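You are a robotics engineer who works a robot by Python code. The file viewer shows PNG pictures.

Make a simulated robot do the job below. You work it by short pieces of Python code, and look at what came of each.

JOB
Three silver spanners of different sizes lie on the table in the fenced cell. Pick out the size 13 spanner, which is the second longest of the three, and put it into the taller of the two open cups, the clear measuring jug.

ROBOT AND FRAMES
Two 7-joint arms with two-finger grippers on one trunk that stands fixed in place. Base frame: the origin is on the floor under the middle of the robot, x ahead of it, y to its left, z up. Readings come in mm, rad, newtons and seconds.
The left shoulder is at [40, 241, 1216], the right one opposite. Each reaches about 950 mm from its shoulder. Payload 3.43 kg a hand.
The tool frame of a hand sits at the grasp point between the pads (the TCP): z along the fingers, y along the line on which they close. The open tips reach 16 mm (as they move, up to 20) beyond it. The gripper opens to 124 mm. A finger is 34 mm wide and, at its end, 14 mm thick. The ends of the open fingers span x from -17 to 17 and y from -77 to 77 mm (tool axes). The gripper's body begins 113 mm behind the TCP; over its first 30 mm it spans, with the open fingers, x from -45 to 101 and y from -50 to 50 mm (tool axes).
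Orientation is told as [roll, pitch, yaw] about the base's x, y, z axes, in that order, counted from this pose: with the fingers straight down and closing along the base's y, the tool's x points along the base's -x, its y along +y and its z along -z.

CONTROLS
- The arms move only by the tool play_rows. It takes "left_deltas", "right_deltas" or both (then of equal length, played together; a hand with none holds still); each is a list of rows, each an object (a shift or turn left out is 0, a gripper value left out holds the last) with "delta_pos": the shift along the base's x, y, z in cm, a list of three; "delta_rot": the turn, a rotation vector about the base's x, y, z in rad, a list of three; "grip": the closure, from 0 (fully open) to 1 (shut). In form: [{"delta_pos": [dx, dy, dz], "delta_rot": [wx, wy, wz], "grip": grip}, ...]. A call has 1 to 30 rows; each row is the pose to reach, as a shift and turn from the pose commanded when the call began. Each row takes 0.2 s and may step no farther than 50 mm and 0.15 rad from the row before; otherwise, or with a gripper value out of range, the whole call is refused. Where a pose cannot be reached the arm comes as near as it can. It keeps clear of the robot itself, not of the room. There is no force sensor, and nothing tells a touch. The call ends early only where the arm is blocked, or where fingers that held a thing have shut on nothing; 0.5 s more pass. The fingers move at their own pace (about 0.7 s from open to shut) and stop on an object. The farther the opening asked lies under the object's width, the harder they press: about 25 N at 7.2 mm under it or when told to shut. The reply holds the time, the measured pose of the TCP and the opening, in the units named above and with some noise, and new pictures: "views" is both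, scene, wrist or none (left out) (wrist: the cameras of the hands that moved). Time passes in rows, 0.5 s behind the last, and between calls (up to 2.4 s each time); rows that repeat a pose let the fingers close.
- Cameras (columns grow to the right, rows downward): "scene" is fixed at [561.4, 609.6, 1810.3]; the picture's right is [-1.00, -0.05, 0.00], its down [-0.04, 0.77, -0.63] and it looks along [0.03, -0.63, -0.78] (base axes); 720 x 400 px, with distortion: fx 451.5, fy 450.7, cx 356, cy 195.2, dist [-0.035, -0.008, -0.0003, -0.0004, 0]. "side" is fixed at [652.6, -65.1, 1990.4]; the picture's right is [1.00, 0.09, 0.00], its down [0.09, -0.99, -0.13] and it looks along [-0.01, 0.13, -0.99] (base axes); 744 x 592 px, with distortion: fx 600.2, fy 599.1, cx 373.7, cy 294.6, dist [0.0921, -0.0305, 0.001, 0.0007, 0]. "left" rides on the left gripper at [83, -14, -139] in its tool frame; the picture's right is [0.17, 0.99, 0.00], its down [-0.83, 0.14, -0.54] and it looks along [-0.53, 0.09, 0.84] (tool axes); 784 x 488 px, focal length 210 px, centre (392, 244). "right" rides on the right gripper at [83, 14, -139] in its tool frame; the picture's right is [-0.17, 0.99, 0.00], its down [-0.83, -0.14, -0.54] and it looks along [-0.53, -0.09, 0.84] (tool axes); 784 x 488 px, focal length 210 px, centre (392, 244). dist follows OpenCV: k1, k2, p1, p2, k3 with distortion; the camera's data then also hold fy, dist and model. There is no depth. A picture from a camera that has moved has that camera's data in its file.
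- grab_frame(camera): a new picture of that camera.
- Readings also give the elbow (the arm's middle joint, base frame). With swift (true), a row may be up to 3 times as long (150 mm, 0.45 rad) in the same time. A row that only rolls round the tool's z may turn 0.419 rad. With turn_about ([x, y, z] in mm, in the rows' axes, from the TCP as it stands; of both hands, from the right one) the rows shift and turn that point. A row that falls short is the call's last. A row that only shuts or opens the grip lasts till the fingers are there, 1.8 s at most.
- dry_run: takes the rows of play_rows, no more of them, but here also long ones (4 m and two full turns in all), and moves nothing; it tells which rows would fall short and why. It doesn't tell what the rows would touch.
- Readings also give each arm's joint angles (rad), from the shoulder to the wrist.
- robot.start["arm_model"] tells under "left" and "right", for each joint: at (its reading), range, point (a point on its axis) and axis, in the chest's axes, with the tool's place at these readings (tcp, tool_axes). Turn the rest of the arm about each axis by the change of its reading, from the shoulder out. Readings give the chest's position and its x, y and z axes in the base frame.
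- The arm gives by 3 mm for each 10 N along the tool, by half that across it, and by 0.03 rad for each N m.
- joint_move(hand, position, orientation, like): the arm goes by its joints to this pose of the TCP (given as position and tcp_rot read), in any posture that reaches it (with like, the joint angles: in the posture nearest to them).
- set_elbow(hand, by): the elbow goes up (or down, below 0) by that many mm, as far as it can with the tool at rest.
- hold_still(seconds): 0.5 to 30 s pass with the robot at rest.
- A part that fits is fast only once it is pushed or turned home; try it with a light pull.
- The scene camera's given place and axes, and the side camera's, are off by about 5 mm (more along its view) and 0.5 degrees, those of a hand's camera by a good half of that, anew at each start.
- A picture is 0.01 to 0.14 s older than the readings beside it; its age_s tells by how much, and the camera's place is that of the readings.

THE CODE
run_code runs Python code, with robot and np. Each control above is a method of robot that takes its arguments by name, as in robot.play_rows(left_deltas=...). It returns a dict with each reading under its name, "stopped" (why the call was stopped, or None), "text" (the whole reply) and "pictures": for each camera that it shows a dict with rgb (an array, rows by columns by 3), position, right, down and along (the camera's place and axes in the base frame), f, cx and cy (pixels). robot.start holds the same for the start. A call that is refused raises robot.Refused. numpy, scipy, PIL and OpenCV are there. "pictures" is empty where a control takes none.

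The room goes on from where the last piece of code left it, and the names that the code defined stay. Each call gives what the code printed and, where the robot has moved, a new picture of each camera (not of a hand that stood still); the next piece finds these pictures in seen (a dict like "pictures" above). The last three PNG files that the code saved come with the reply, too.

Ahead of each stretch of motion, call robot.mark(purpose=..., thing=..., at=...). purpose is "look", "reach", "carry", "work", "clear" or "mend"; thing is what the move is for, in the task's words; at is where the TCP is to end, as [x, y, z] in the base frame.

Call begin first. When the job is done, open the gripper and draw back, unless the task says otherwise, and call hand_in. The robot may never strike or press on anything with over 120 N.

Request:
begin()

```text
The code runs in /workdir/runs/start0.
t: 0.0
left_position: [300.6, 159.9, 1320.2]
left_tcp_rot: [-0.001, 0.0, 0.087]
left_grip_width: 124.1
left_joint angles: [2.346, 0.719, -1.377, 1.955, -1.693, 2.496, -2.574]
left_elbow: [248.6, 460.9, 1424.7]
right_position: [325.9, -95.0, 1272.7]
right_tcp_rot: [0.003, 0.0, 0.082]
right_grip_width: 124.3
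right_joint angles: [2.234, 0.567, -1.395, 1.96, -1.648, 2.267, -2.51]
right_elbow: [294.1, -412.0, 1419.9]
chest position: [-0.7, 0.4, 1216.0]
chest axes: [[1.0, 0.0, 0.0], [0.0, 1.0, 0.0], [0.0, 0.0, 1.0]]
at 0 s; pictures: scene, right, left, side
```

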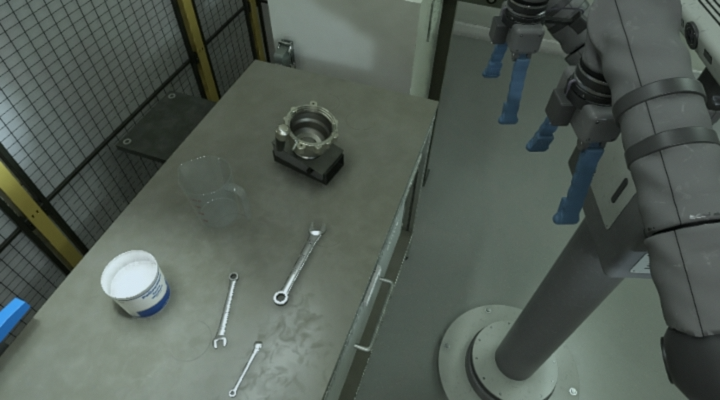

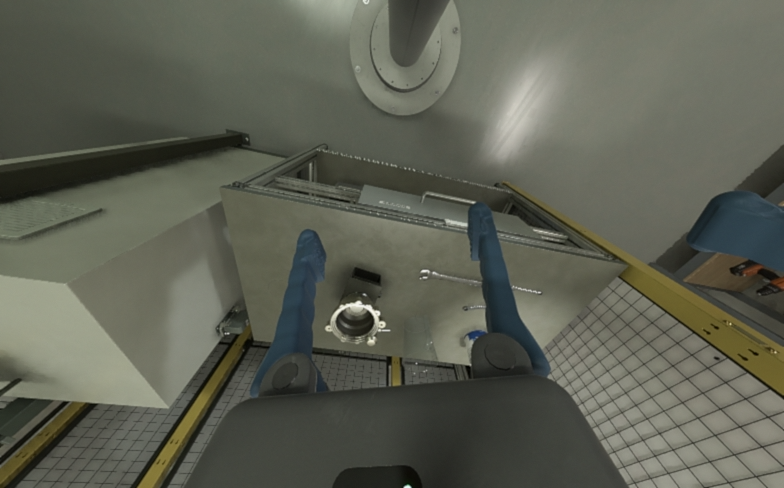

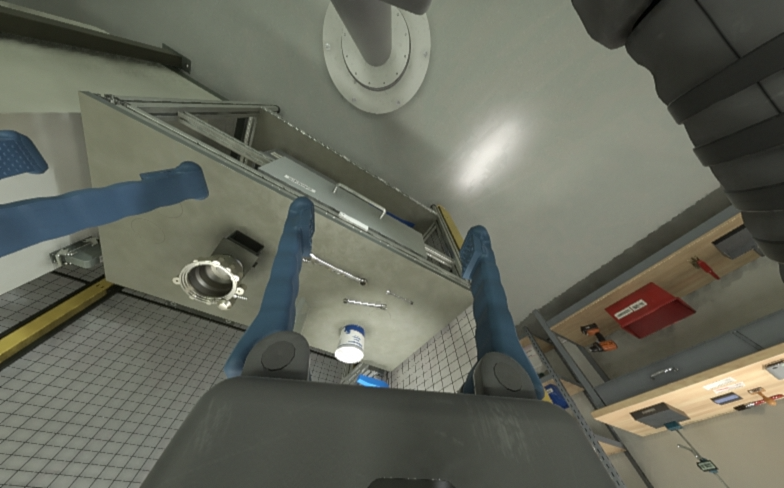

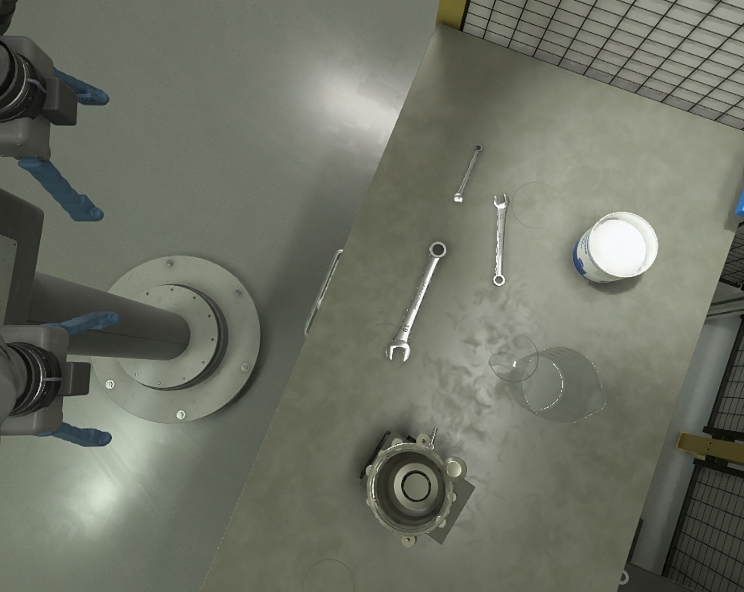

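```python
import cv2
from PIL import Image
S=robot.start
print(S.keys())
for k,v in S['pictures'].items():
    print(k,{a:b for a,b in v.items() if a!='rgb'}, v['rgb'].shape)
def crop(p,box,sc,name):
    im=Image.fromarray(p['rgb']).crop(box)
    im=im.resize((im.width*sc,im.height*sc),Image.BICUBIC); im.save(name)
P=S['pictures']
crop(P['side'],(360,120,680,440),4,'a.png')
crop(P['scene'],(80,130,360,400),4,'b.png')
print(S['arm_model'])
```

```text
dict_keys(['stopped', 'text', 't', 'left_position', 'left_tcp_rot', 'left_grip_width', 'left_joint angles', 'left_elbow', 'right_position', 'right_tcp_rot', 'right_grip_width', 'right_joint angles', 'right_elbow', 'chest position', 'chest axes', 'pictures', 'arm_model'])
scene {'position': array([ 561.4,  609.6, 1810.3]), 'right': array([-0.9986, -0.0531,  0.    ]), 'down': array([-0.0411,  0.7741, -0.6317]), 'along': array([ 0.0335, -0.6308, -0.7752]), 'f': 451.5, 'cx': 356.0, 'cy': 195.2, 'fy': 450.7, 'dist': array([-0.035 , -0.008 , -0.0003, -0.0004,  0.    ]), 'model': 'radial', 'age_s': 0.05} (400, 720, 3)
right {'position': array([ 243.5,  -86.1, 1414.3]), 'right': array([0.0824, 0.9966, 0.0014]), 'down': array([ 0.8402, -0.0702,  0.5378]), 'along': array([ 0.5361, -0.0432, -0.8431]), 'f': 210.5, 'cx': 392.0, 'cy': 244.0, 'age_s': 0.022} (488, 784, 3)
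left {'position': array([ 219.1,  138.9, 1459. ]), 'right': array([-0.25  ,  0.9682, -0.0011]), 'down': array([0.815 , 0.2111, 0.5396]), 'along': array([ 0.5227,  0.134 , -0.8419]), 'f': 210.5, 'cx': 392.0, 'cy': 244.0, 'age_s': 0.043} (488, 784, 3)
side {'position': array([ 652.6,  -65.1, 1990.4]), 'right': array([0.9962, 0.0871, 0.    ]), 'down': array([ 0.0864, -0.9878, -0.1297]), 'along': array([-0.0113,  0.1292, -0.9916]), 'f': 600.2, 'cx': 373.7, 'cy': 294.6, 'fy': 599.1, 'dist': array([ 0.0921, -0.0305,  0.001 ,  0.0007,  0.    ]), 'model': 'radial', 'age_s': 0.04} (592, 744, 3)
{'left': {'at': [2.34625, 0.7196, -1.37741, 1.95477, -1.69245, 2.4953, -2.57384], 'range': [[-1.15192, 2.96706], [-0.40143, 2.56563], [-2.56563, 2.56563], [0.03491, 2.51327], [-2.86234, 2.86234], [-2.86234, 2.86234], [-3.00197, 3.00197]], 'point': [[40.0, 168.3, 0.0], [40.0, 241.2, 0.0], [99.0, 313.7, 57.8], [246.9, 459.6, 211.3], [277.2, 370.9, 270.7], [300.4, 160.2, 349.8], [300.4, 160.1, 294.8]], 'axis': [[0.0, -1.0, 0.0], [-0.7, 0.0, 0.7141], [-0.537, -0.6591, -0.5265], [0.7774, -0.1445, -0.6122], [-0.1024, 0.9312, -0.3498], [0.4005, 0.7686, 0.4989], [0.0003, 0.0015, 1.0]], 'slides': [False, False, False, False, False, False, False], 'tcp': [300.3, 159.9, 104.8], 'tool_axes': [[-0.9962, -0.087, 0.0005], [-0.087, 0.9962, -0.0015], [-0.0003, -0.0015, -1.0]]}, 'right': {'at': [2.2342, 0.56793, -1.39452, 1.96053, -1.64846, 2.26701, -2.50909], 'range': [[-1.15192, 2.96706], [-0.40143, 2.56563], [-2.56563, 2.56563], [0.03491, 2.51327], [-2.86234, 2.86234], [-2.86234, 2.86234], [-3.00197, 3.00197]], 'point': [[40.0, -168.4, 0.0], [40.0, -241.3, 0.0], [113.0, -300.4, 57.0], [293.0, -412.4, 204.6], [319.4, -314.6, 249.9], [327.0, -94.6, 302.4], [327.0, -94.5, 247.4]], 'axis': [[0.0, -1.0, 0.0],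 [0.6157, 0.0, -0.7879], [0.6642, -0.5379, 0.5191], [-0.6805, -0.1479, 0.7176], [0.0337, 0.9721, 0.2323], [-0.5693, 0.6535, -0.4988], [-0.0005, 0.0017, -1.0]], 'slides': [False, False, False, False, False, False, False], 'tcp': [326.9, -94.2, 57.4], 'tool_axes': [[-0.9964, -0.0844, 0.0003], [-0.0844, 0.9964, 0.0017], [-0.0005, 0.0017, -1.0]]}}
at 0 s; pictures: a.png, b.png
```

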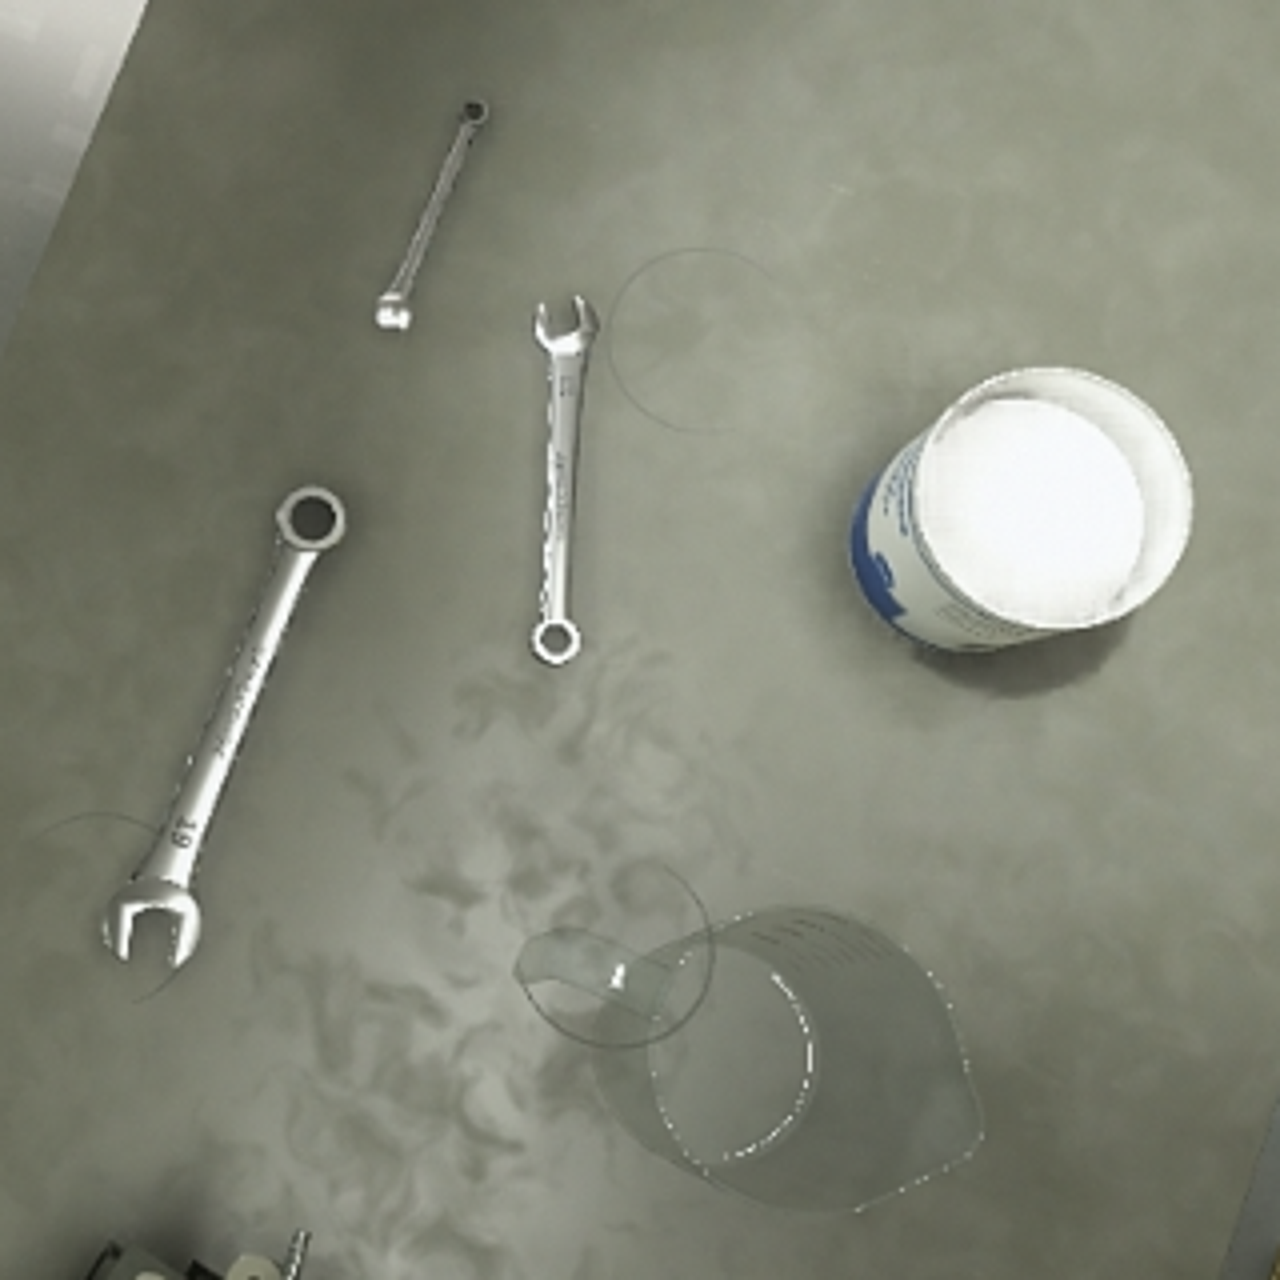

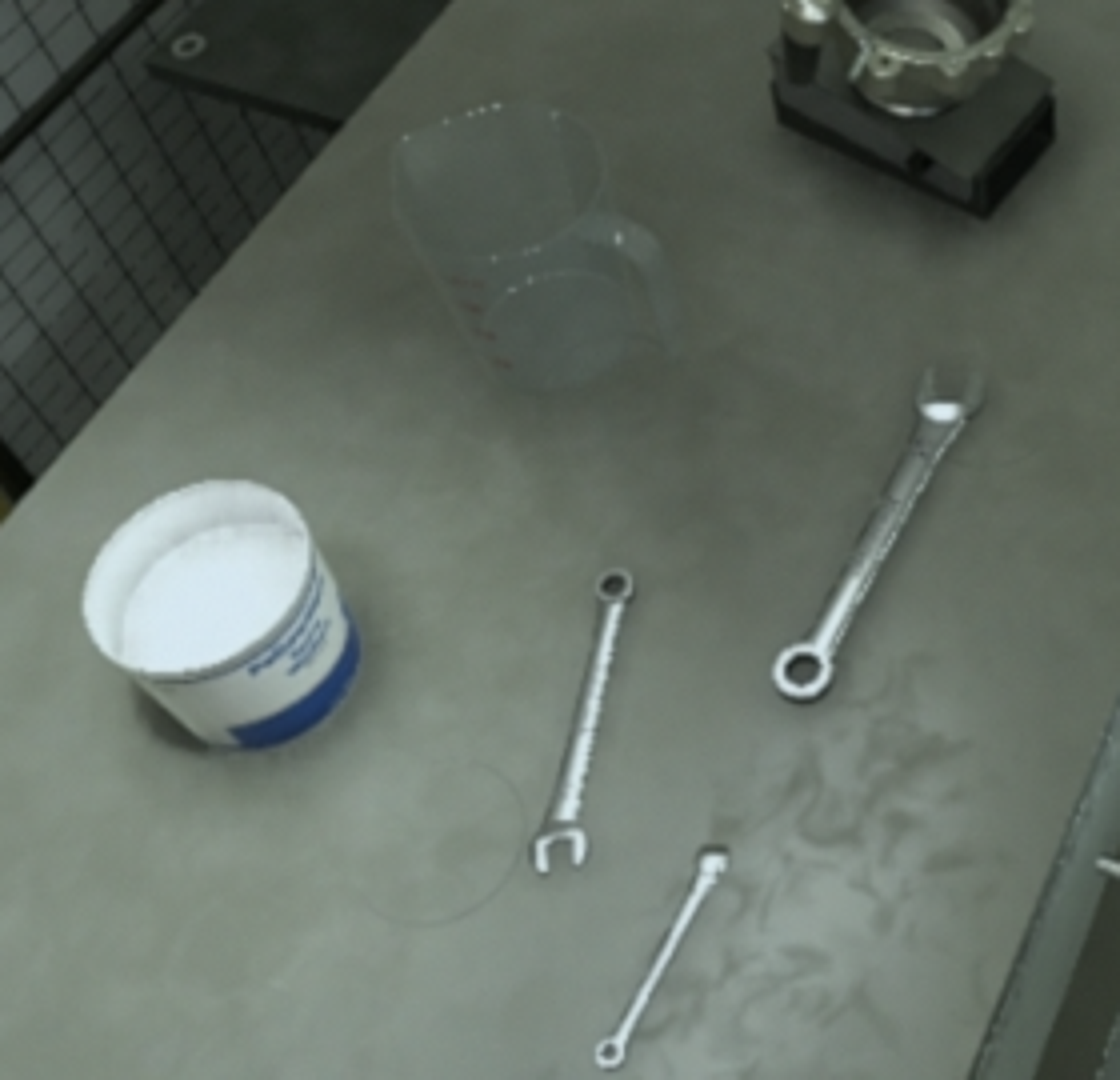

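```python
def ray(p,uv):
    K=np.array([[p['f'],0,p['cx']],[0,p.get('fy',p['f']),p['cy']],[0,0,1.]])
    d=np.array(p.get('dist',np.zeros(5)),float)
    n=cv2.undistortPoints(np.array([[uv]],float),K,d)[0,0]
    v=n[0]*p['right']+n[1]*p['down']+p['along']
    return np.array(p['position'],float),v/np.linalg.norm(v)
def proj(p,X):
    X=np.atleast_2d(np.array(X,float))-p['position']
    c=np.stack([X@p['right'],X@p['down'],X@p['along']],1)
    K=np.array([[p['f'],0,p['cx']],[0,p.get('fy',p['f']),p['cy']],[0,0,1.]])
    d=np.array(p.get('dist',np.zeros(5)),float)
    return cv2.projectPoints(c,np.zeros(3),np.zeros(3),K,d)[0][:,0]
def tri(obs):
    A=np.zeros((3,3));b=np.zeros(3);R=[]
    for p,uv in obs:
        o,v=ray(p,uv);M=np.eye(3)-np.outer(v,v);A+=M;b+=M@o;R.append((o,M))
    X=np.linalg.solve(A,b)
    return X.round(1),[round(float(np.linalg.norm(M@(X-o))),1) for o,M in R]
def onz(p,uv,z):
    o,v=ray(p,uv);return (o+v*(z-o[2])/v[2]).round(1)
sd=lambda u,v:(u/4+360-.5,v/4+120-.5)
sc=lambda u,v:(u/4+80-.5,v/4+130-.5)
for n,a,b in [('r13',(555,641),(614,584)),('jaw13',(565,333),(561,841)),('r19',(311,518),(803,670)),('r8',(474,111),(610,1051)),('jaw19',(156,907),(946,402)),('spout',(982,1145),(397,145))]:
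    print(n,tri([(P['side'],sd(*a)),(P['scene'],sc(*b))]))
AV={}
for c in ['side','scene','left','right']:
    fr=[robot.grab_frame(camera=c) for i in range(8)]
    AV[c]=dict(fr[0]['pictures'][c]); AV[c]['f32']=np.mean([f['pictures'][c]['rgb'].astype(np.float32) for f in fr],0)
    AV[c]['rgb']=AV[c]['f32'].round().astype(np.uint8)
def ecrop(p,box,sc,name,lo=None,hi=None):
    a=p.get('f32',p['rgb'].astype(np.float32))[box[1]:box[3],box[0]:box[2]]
    a=cv2.resize(a,None,fx=sc,fy=sc,interpolation=cv2.INTER_CUBIC)
    if lo is None: lo,hi=np.percentile(a,[1,99])
    a=np.clip((a-lo)/(hi-lo)*255,0,255).astype(np.uint8)
    Image.fromarray(a).save(name); return a
ecrop(AV['side'],(475,320,625,440),8,'a.png')
ecrop(AV['scene'],(160,140,270,240),10,'b.png')
ecrop(AV['right'],(380,250,560,390),6,'c.png');print(fr[-1]['t'])
```

```text
r13 (array([864.7, 123.3, 906.6]), [1.1, 1.1])
jaw13 (array([861.6, 270.1, 898.6]), [1.1, 1.1])
r19 (array([749.7, 170.5, 907.4]), [0.6, 0.6])
r8 (array([812.2, 372.9, 900.5]), [1.4, 1.4])
jaw19 (array([692.6, -13.4, 903.7]), [0.4, 0.4])
spout (array([1010.5,  -81.6, 1042.5]), [1.1, 1.1])
Traceback (most recent call last):
  File "code2", line 39, in <module>
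    ecrop(AV['right'],(380,250,560,390),6,'c.png');print(fr[-1]['t'])
                                                         ~~~~~~^^^^^
KeyError: 't'
at 0 s; pictures: a.png, b.png, c.png
```

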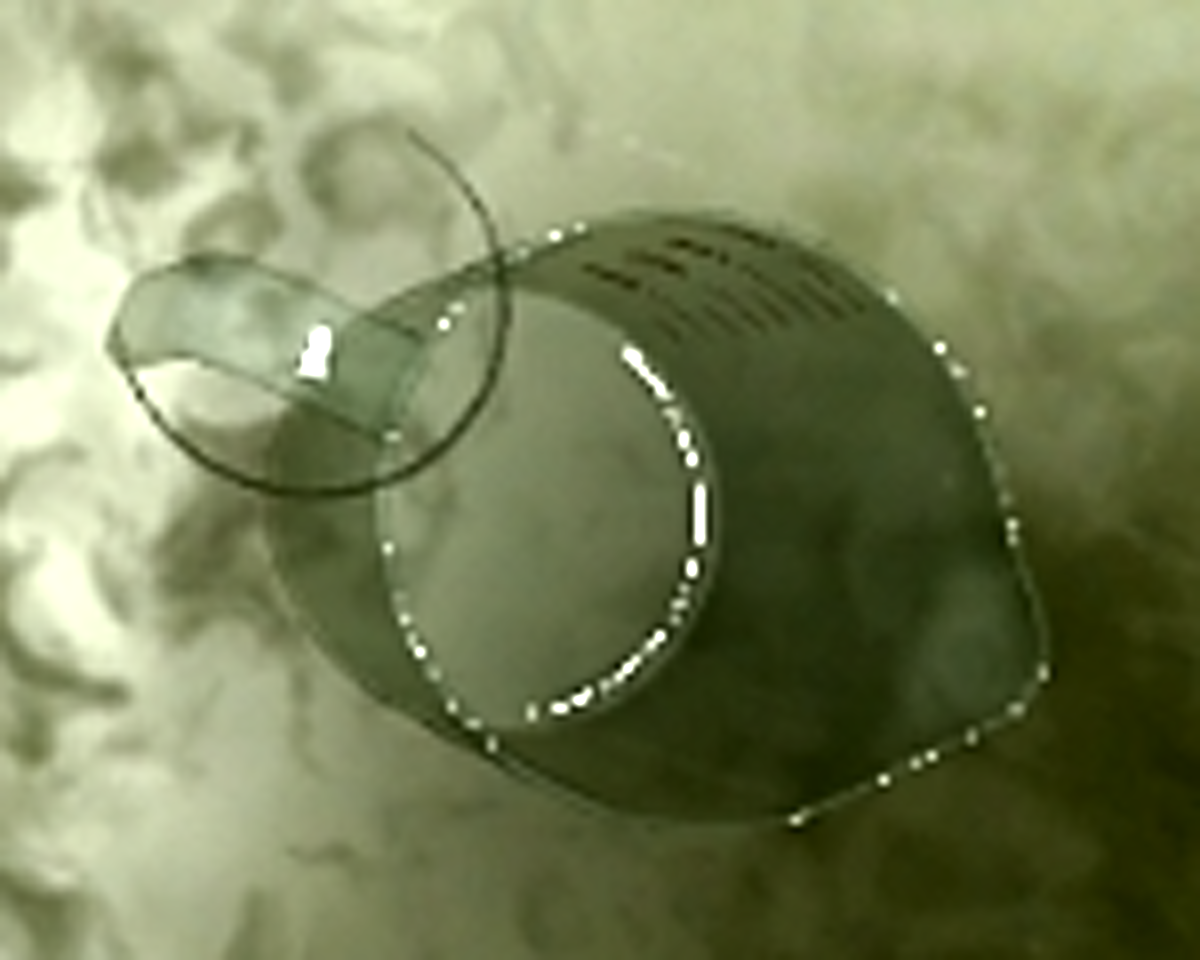

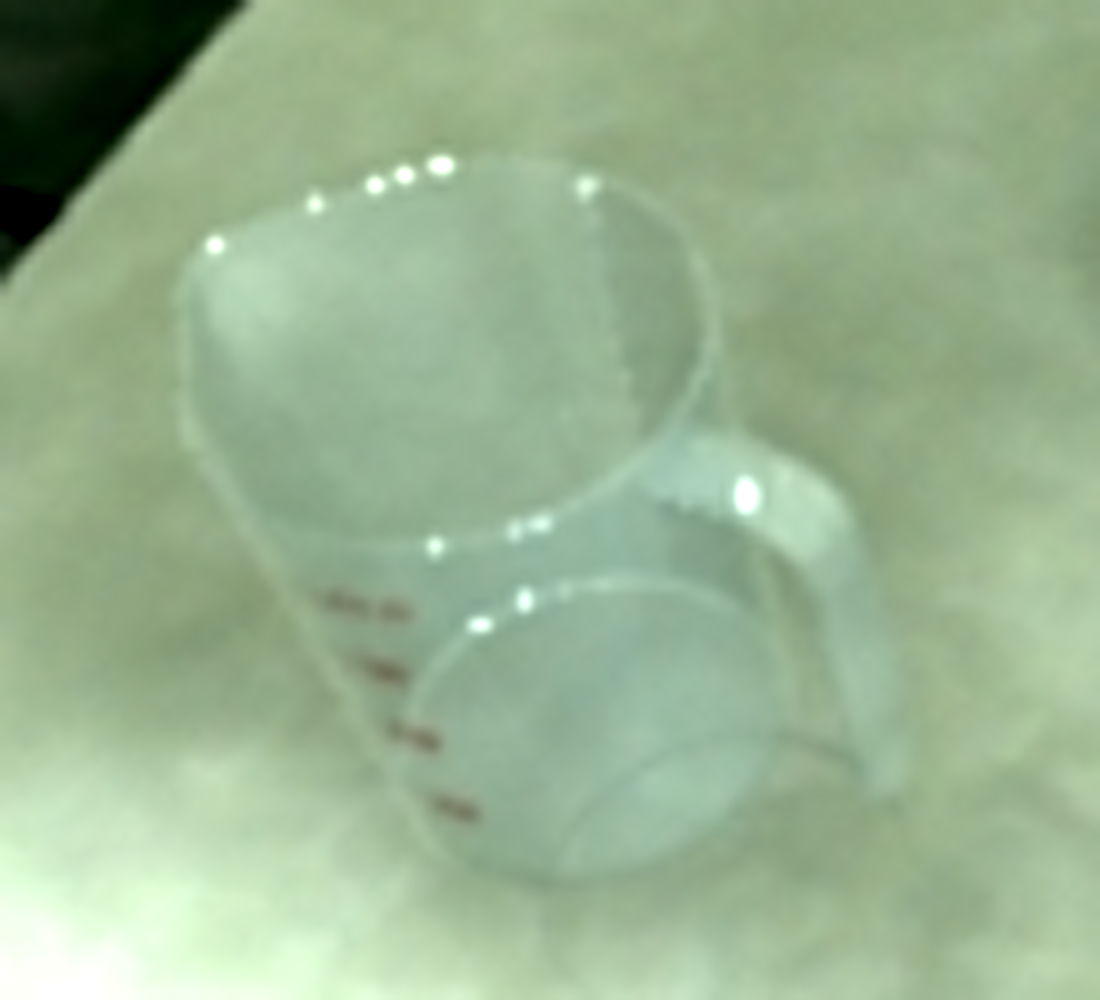

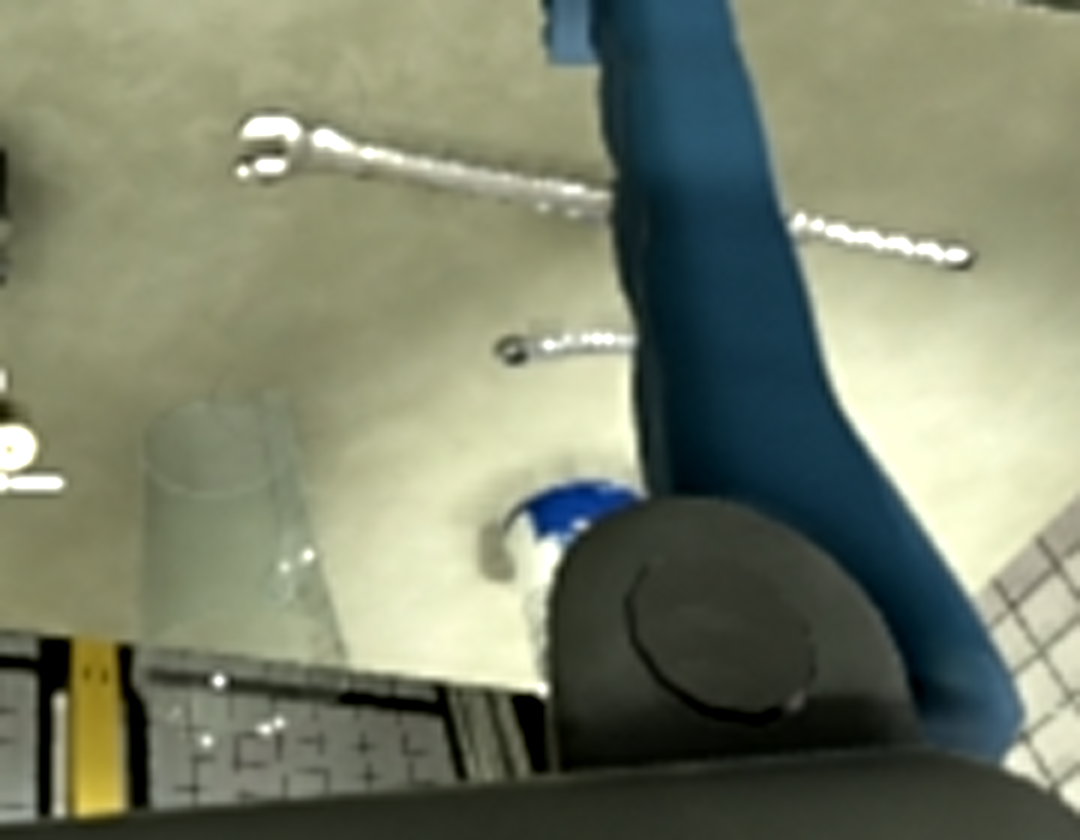

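```python
from scipy.optimize import least_squares
s8=lambda u,v:(u/8+475-.5,v/8+320-.5)
c10=lambda u,v:(u/10+160-.5,v/10+140-.5)
rimS=[(445,323),(392,436),(380,500),(388,548),(420,650),(455,708),(492,745),(600,806),(700,823),(555,236),(670,212),(780,228),(892,296),(940,348)]
rimC=[(440,165),(510,160),(587,180),(670,225),(715,320),(690,410),(620,475),(540,524),(435,546),(340,546),(260,520)]
baseS=[(262,520),(300,630),(380,705),(500,730),(600,705),(690,610),(718,510),(690,390),(620,322),(520,290),(400,300),(290,400)]
baseC=[(408,720),(440,655),(480,623),(560,588),(640,578),(730,600),(785,690),(760,780),(680,850),(560,882),(460,860),(415,790)]
def fitc(a,b,x0):
    def res(x):
        r=[]
        for p,L,f in((P['side'],a,s8),(P['scene'],b,c10)):
            for q in L:
                o,v=ray(p,f(*q));X=o+v*(x[2]-o[2])/v[2]
                r.append(np.hypot(*(X[:2]-x[:2]))-x[3])
        return r
    s=least_squares(res,x0);return s.x.round(1),np.round(s.fun,1)
print(fitc(rimS,rimC,[950,-50,1040,55]))
print(fitc(baseS,baseC,[950,-50,900,50]))
for q in [(556,666),(555,641),(540,300),(580,294),(565,333),(548,480),(577,480),(542,600),(571,600),(551,380),(583,380),(533,325),(599,325),(531,641),(580,641)]:
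    print(q,onz(P['side'],sd(*q),903))
# table corners
print(tri([(P['side'],(437,25)),(P['left'],(472,289)),(P['right'],(627,264))]))
print(tri([(P['scene'],(438,101)),(P['left'],(80,92)),(P['right'],(221,186))]))
print(tri([(P['side'],sd(1052,498)),(P['scene'],sc(198,578))]))
ecrop(AV['side'],(470,185,530,295),10,'a.png',0,255)
ecrop(AV['scene'],(195,260,255,360),10,'b.png',0,255)
ecrop(AV['left'],(290,240,430,370),8,'c.png',0,255)
```

```text
(array([ 941.7,  -55.5, 1045.2,   58.9]), array([-0.2, -0.2,  0.7, -0.2, -0. ,  0.5,  0.2, -0.6, -1.3, -0.1, -0.4,
       -0.2, -0.7, -0.6,  2. ,  1.5, -1.5, -1.2,  0. ,  1.3, -0.3,  0.7,
       -0.6,  0.3,  1.1]))
(array([941.6, -55.6, 903.4,  48.9]), array([ 2.4,  2.7,  2.4, -0. , -0.7, -1.5, -0.1,  2. ,  1.1, -0.8,  0.1,
        0.7,  0.1,  1.5,  0.5, -1. , -1.5, -1.1, -2.5, -2. , -1.3, -0.3,
        0.9, -1.7]))
(556, 666) [865.4 112.2 903. ]
(555, 641) [864.3 123.7 903. ]
(540, 300) [847.2 283.2 903. ]
(580, 294) [865.4 287.6 903. ]
(565, 333) [859.7 268.5 903. ]
(548, 480) [856.4 198.4 903. ]
(577, 480) [869.6 199.5 903. ]
(542, 600) [857.2 142.2 903. ]
(571, 600) [870.3 143.3 903. ]
(551, 380) [854.7 245.7 903. ]
(583, 380) [869.4 246.9 903. ]
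(533, 325) [844.8 271.1 903. ]
(599, 325) [875.  273.5 903. ]
(531, 641) [853.4 122.8 903. ]
(580, 641) [875.5 124.7 903. ]
(array([710.5, 602.1, 885.3]), [12.7, 25.3, 14.0])
(array([ 362.6, -518.7,  903.1]), [3.4, 5.6, 4.4])
(array([1045.2,  184.3, 1002.7]), [1.8, 1.8])
at 0 s; pictures: a.png, b.png, c.png
```

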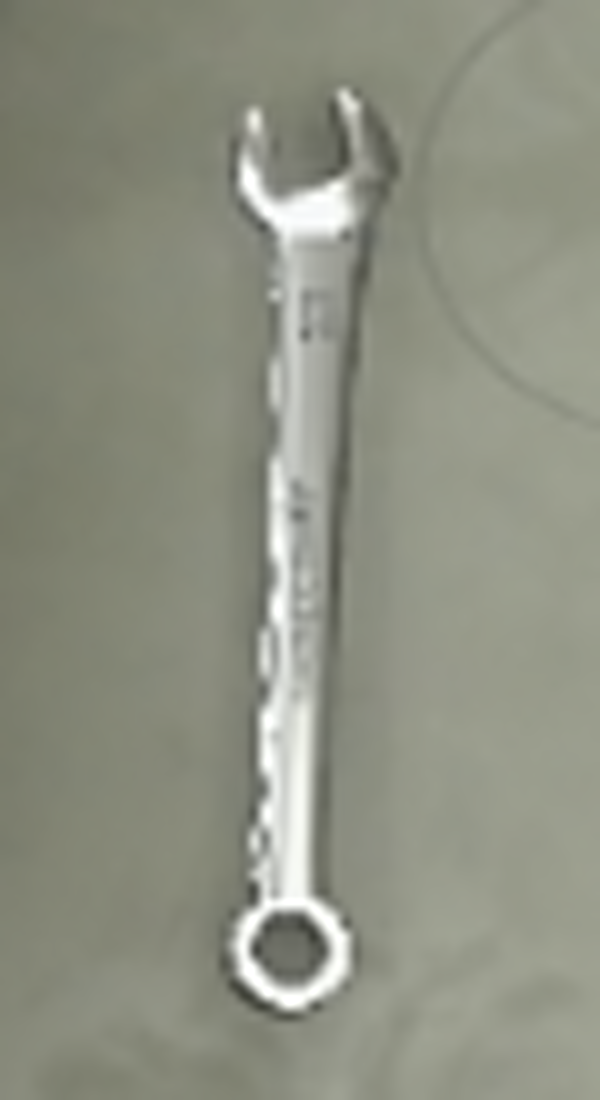

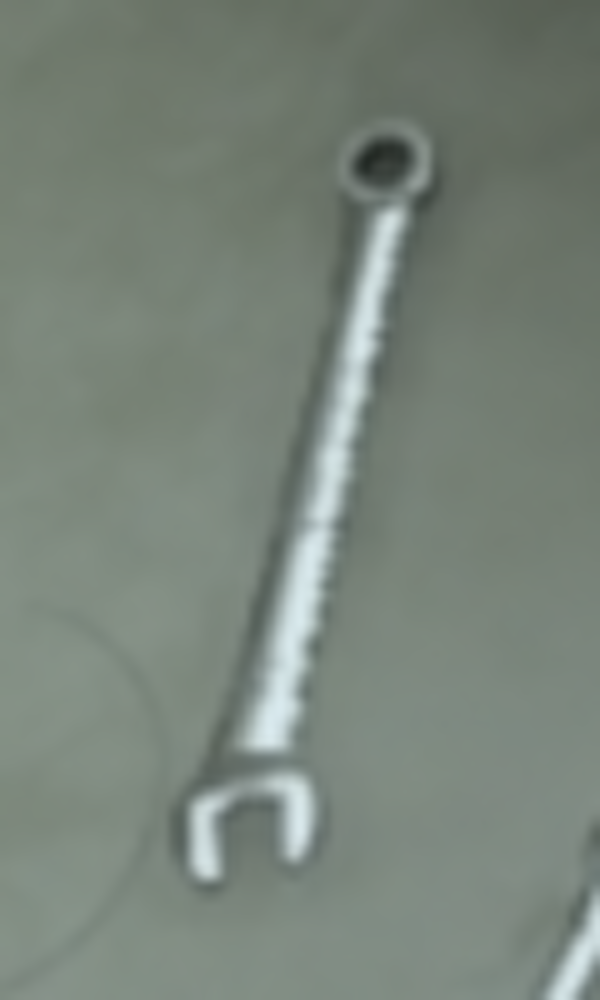

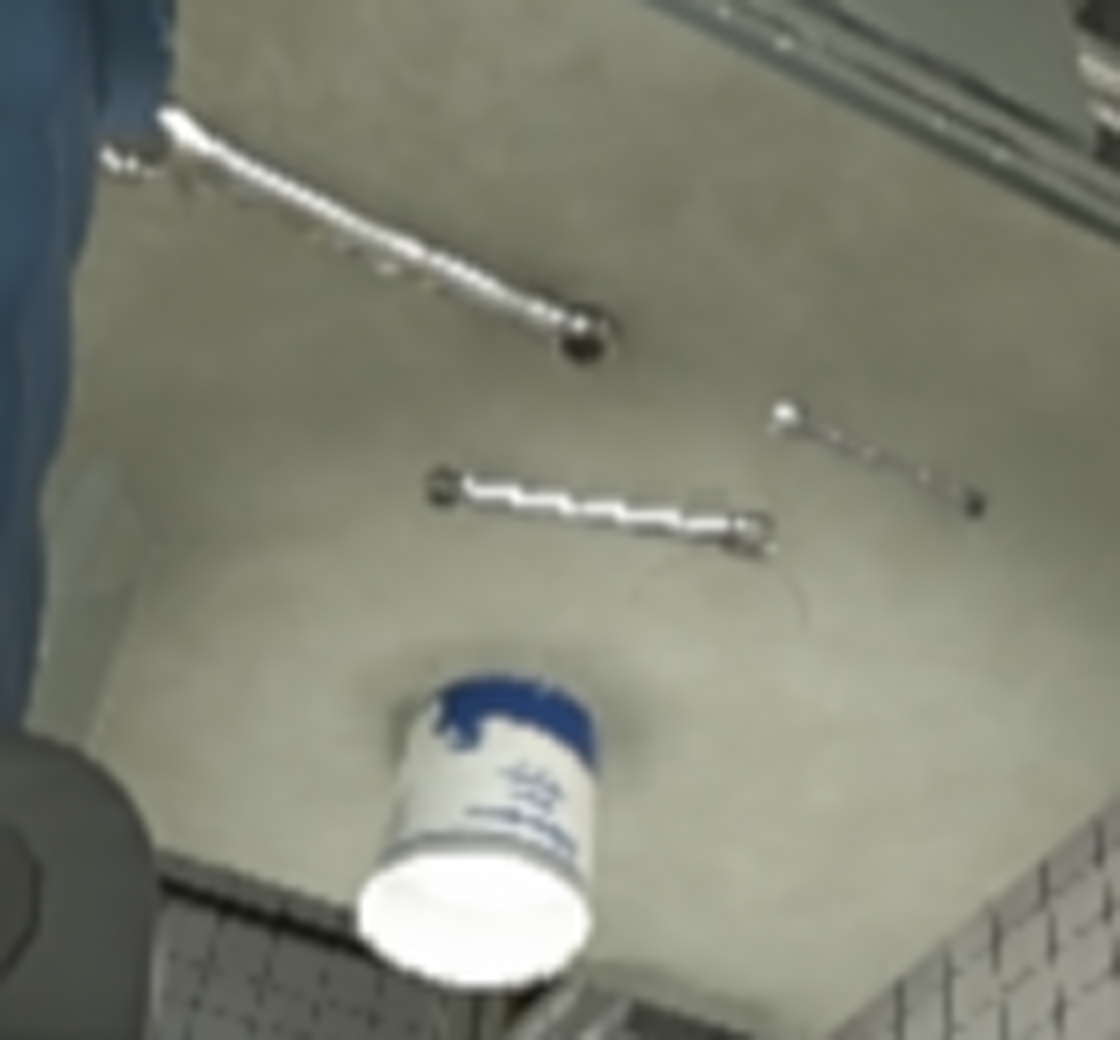

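```python
from scipy.spatial.transform import Rotation as Rot
R0=np.diag([-1.,1,-1])
def Rtool(rpy): return Rot.from_euler('xyz',rpy).as_matrix()@R0
def rpy_of(R): return Rot.from_matrix(R@R0).as_euler('xyz')
def Rof(yaw,tilt,roll=0):
    # tilt: fingers lean forward from straight down (deg); yaw about z; roll about tool z
    return Rot.from_euler('z',yaw,degrees=True).as_matrix()@Rot.from_euler('y',-tilt,degrees=True).as_matrix()@R0@Rot.from_euler('z',roll,degrees=True).as_matrix()
cur_p=np.array(S['left_position']);cur_R=Rtool(S['left_tcp_rot'])
def row(p,R,g=None,p0=None,Rc=None):
    p0=cur_p if p0 is None else p0; Rc=cur_R if Rc is None else Rc
    r={'delta_pos':list(map(float,(np.array(p)-p0)/10)),'delta_rot':list(map(float,Rot.from_matrix(R@Rc.T).as_rotvec()))}
    if g is not None:r['grip']=float(g)
    return r
for p,y,t in [((862,245,920),-90,0),((862,245,920),0,35),((862,245,920),-30,45),((862,245,920),-35,50),((820,215,920),-35,45)]:
    r=robot.dry_run(left_deltas=[row(np.array(p)+[-30,0,100],Rof(y,t)),row(p,Rof(y,t))])
    print(p,y,t,r['text'])
print(r.keys())
ecrop(AV['side'],(0,50,130,240),6,'a.png',0,200)
ecrop(AV['scene'],(470,20,640,240),5,'b.png',0,200)
ecrop(AV['left'],(0,110,560,400),3,'c.png',0,200)
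```

```text
(862, 245, 920) -90 0 left hand would fall short: row 1, 2 (row 1: joint 7 at its end (1 is at the shoulder); short by 493.0 mm and 1.326 rad; no clear posture reaches the last pose from here)
(862, 245, 920) 0 35 every row is in reach
(862, 245, 920) -30 45 left hand would fall short: row 1, 2 (row 1: joint 7 at its end (1 is at the shoulder); short by 145.0 mm and 0.227 rad; another posture of the arm reaches the last pose)
(862, 245, 920) -35 50 left hand would fall short: row 1, 2 (row 1: joint 7 at its end (1 is at the shoulder); short by 165.0 mm and 0.297 rad; another posture of the arm reaches the last pose)
(820, 215, 920) -35 45 left hand would fall short: row 1, 2 (row 1: joint 7 at its end (1 is at the shoulder); short by 120.0 mm and 0.227 rad; another posture of the arm reaches the last pose)
dict_keys(['stopped', 'text', 'left hand would fall short', 'pictures'])
at 0 s; pictures: scene, side, a.png, b.png, c.png
```

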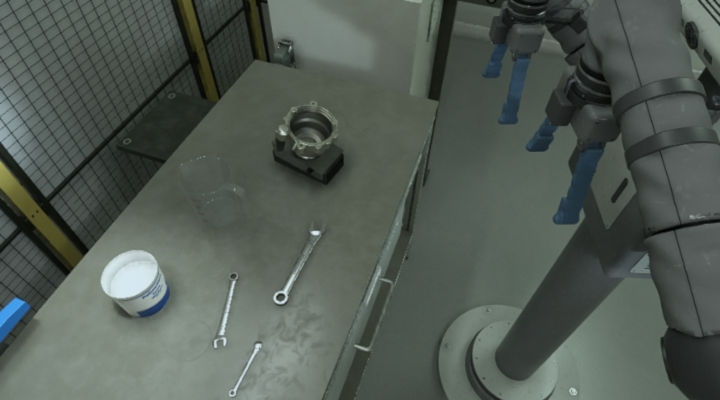

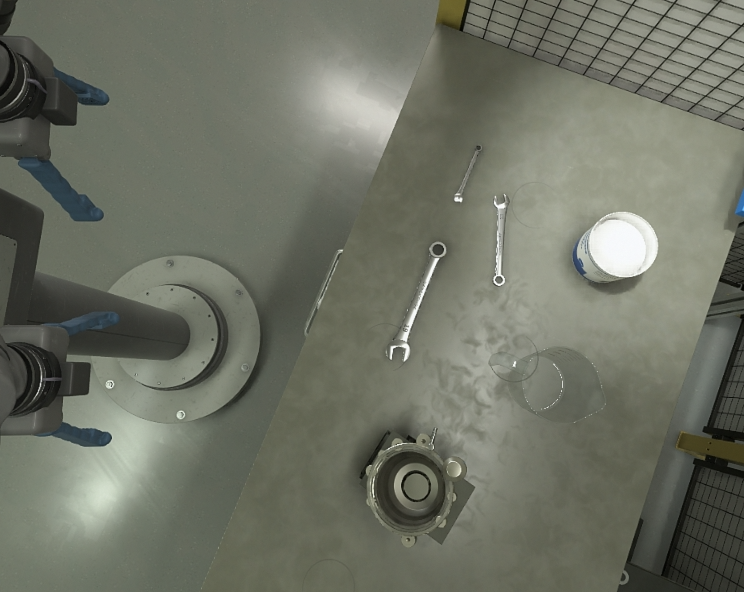

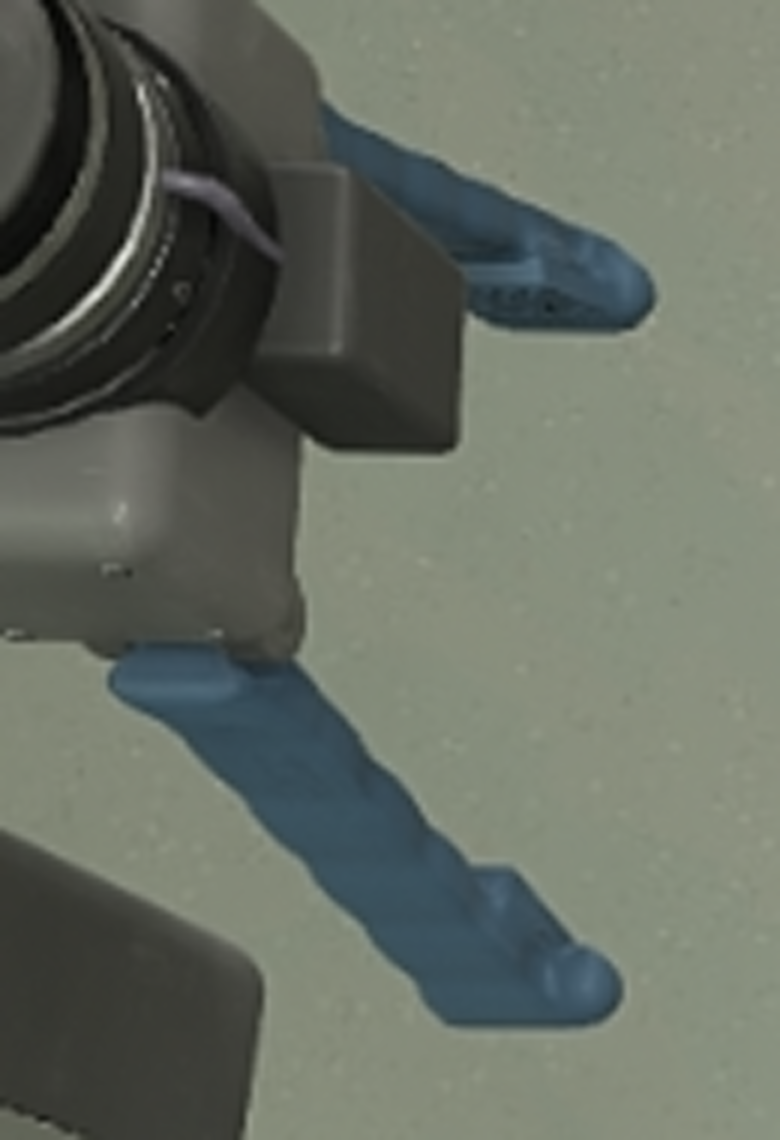

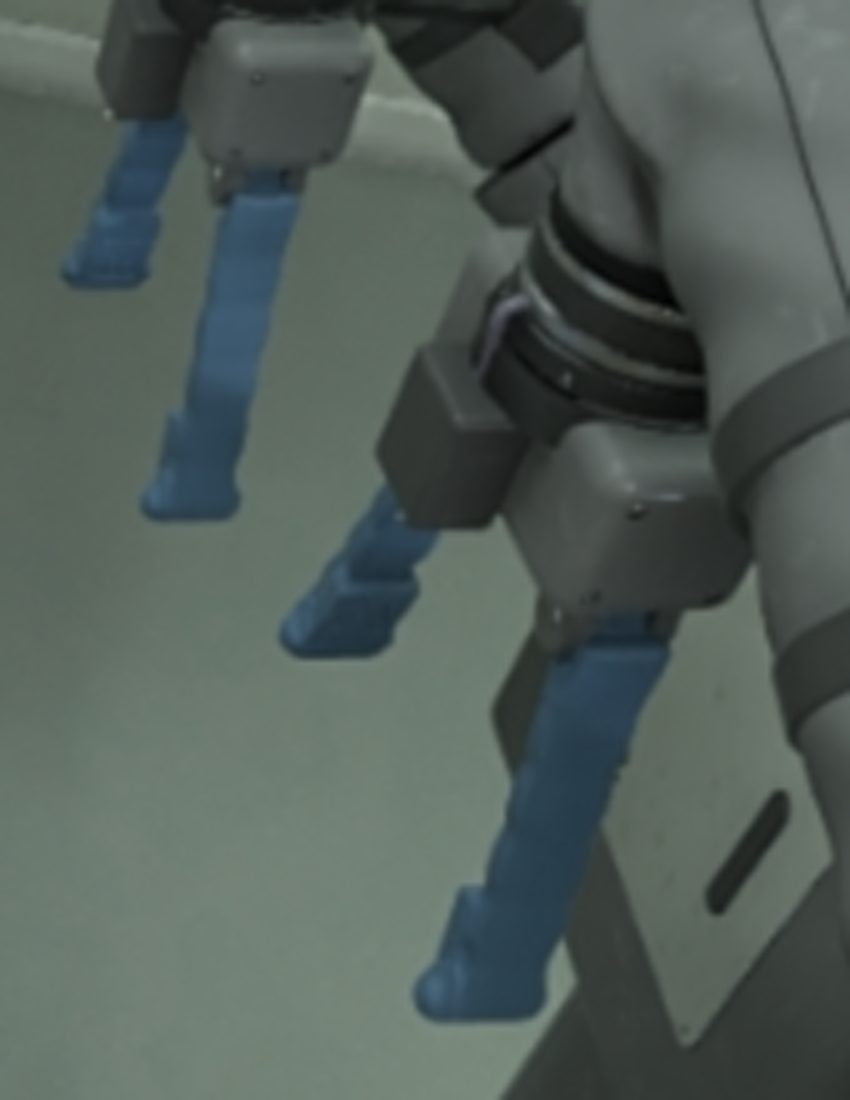

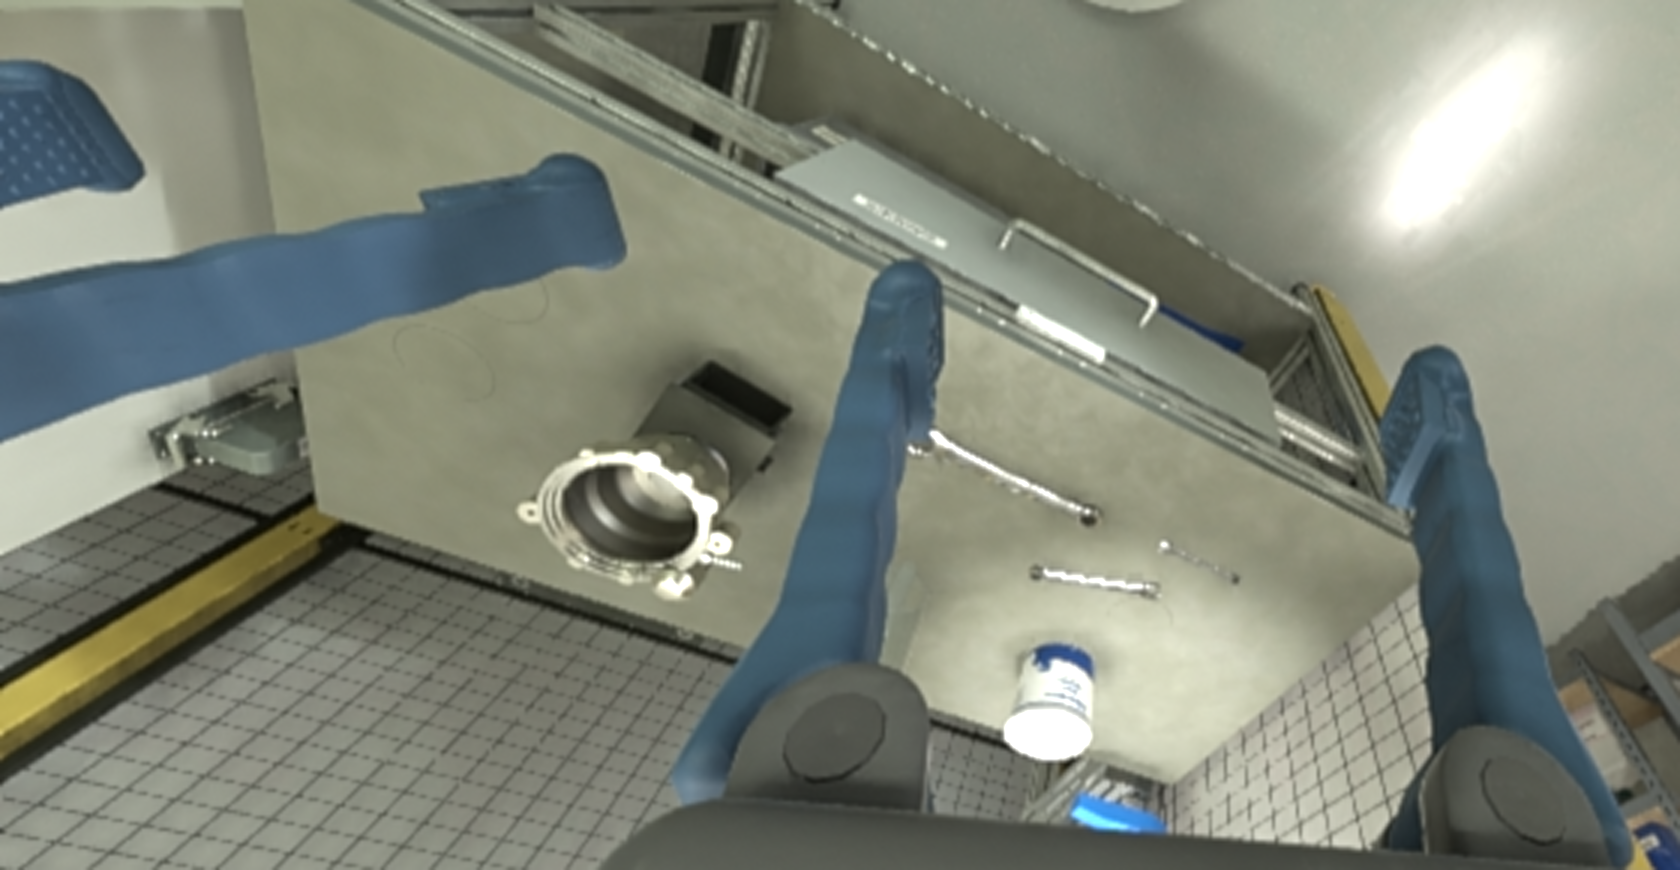

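```python
def tile(L,name):
    h=max(a.shape[0] for a in L)
    Image.fromarray(np.hstack([np.pad(a,((0,h-a.shape[0]),(0,4),(0,0))) for a in L])).save(name)
def ov(p,box,sc,pts=(),lo=0,hi=160,lines=()):
    a=p.get('f32',p['rgb'].astype(np.float32))[box[1]:box[3],box[0]:box[2]]
    a=cv2.resize(a,None,fx=sc,fy=sc,interpolation=cv2.INTER_CUBIC)
    a=np.ascontiguousarray(np.clip((a-lo)/(hi-lo)*255,0,255).astype(np.uint8))
    f=lambda X:((proj(p,X)+.5-box[:2])*sc)
    if len(pts):
        for q in f(pts): cv2.circle(a,(int(q[0]),int(q[1])),3,(255,0,0),-1)
    for l in lines:
        cv2.polylines(a,[f(l).astype(np.int32)],False,(255,255,0),1,cv2.LINE_AA)
    return a
def T(h,X,r=None):
    r=r or S
    return np.array(r[h+'_position'])+np.atleast_2d(X)@Rtool(r[h+'_tcp_rot']).T
tile([ov(AV['left'],(275,190,325,265),14),ov(AV['left'],(452,218,502,293),14)],'a.png')
tile([ov(AV['right'],(285,222,335,297),14),ov(AV['right'],(458,195,508,270),14)],'b.png')
tile([ov(AV['left'],(0,120,60,190),10),ov(AV['left'],(130,150,215,220),10),ov(AV['right'],(680,180,784,280),6)],'c.png')
for n,q in [('tub base',(852,545)),('tub base',(965,651)),('tub base',(880,615)),('small jaw',(393,315)),('small jaw tip',(388,345)),('big ring',(311,518))]:
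    print(n,onz(P['side'],sd(*q),900))
```

```text
tub base [996.  180.3 900. ]
tub base [1048.4  135.5  900. ]
tub base [1010.   148.9  900. ]
small jaw [780.4 271.4 900. ]
small jaw tip [779.1 256.9 900. ]
big ring [749.7 172.  900. ]
at 0 s; pictures: a.png, b.png
```

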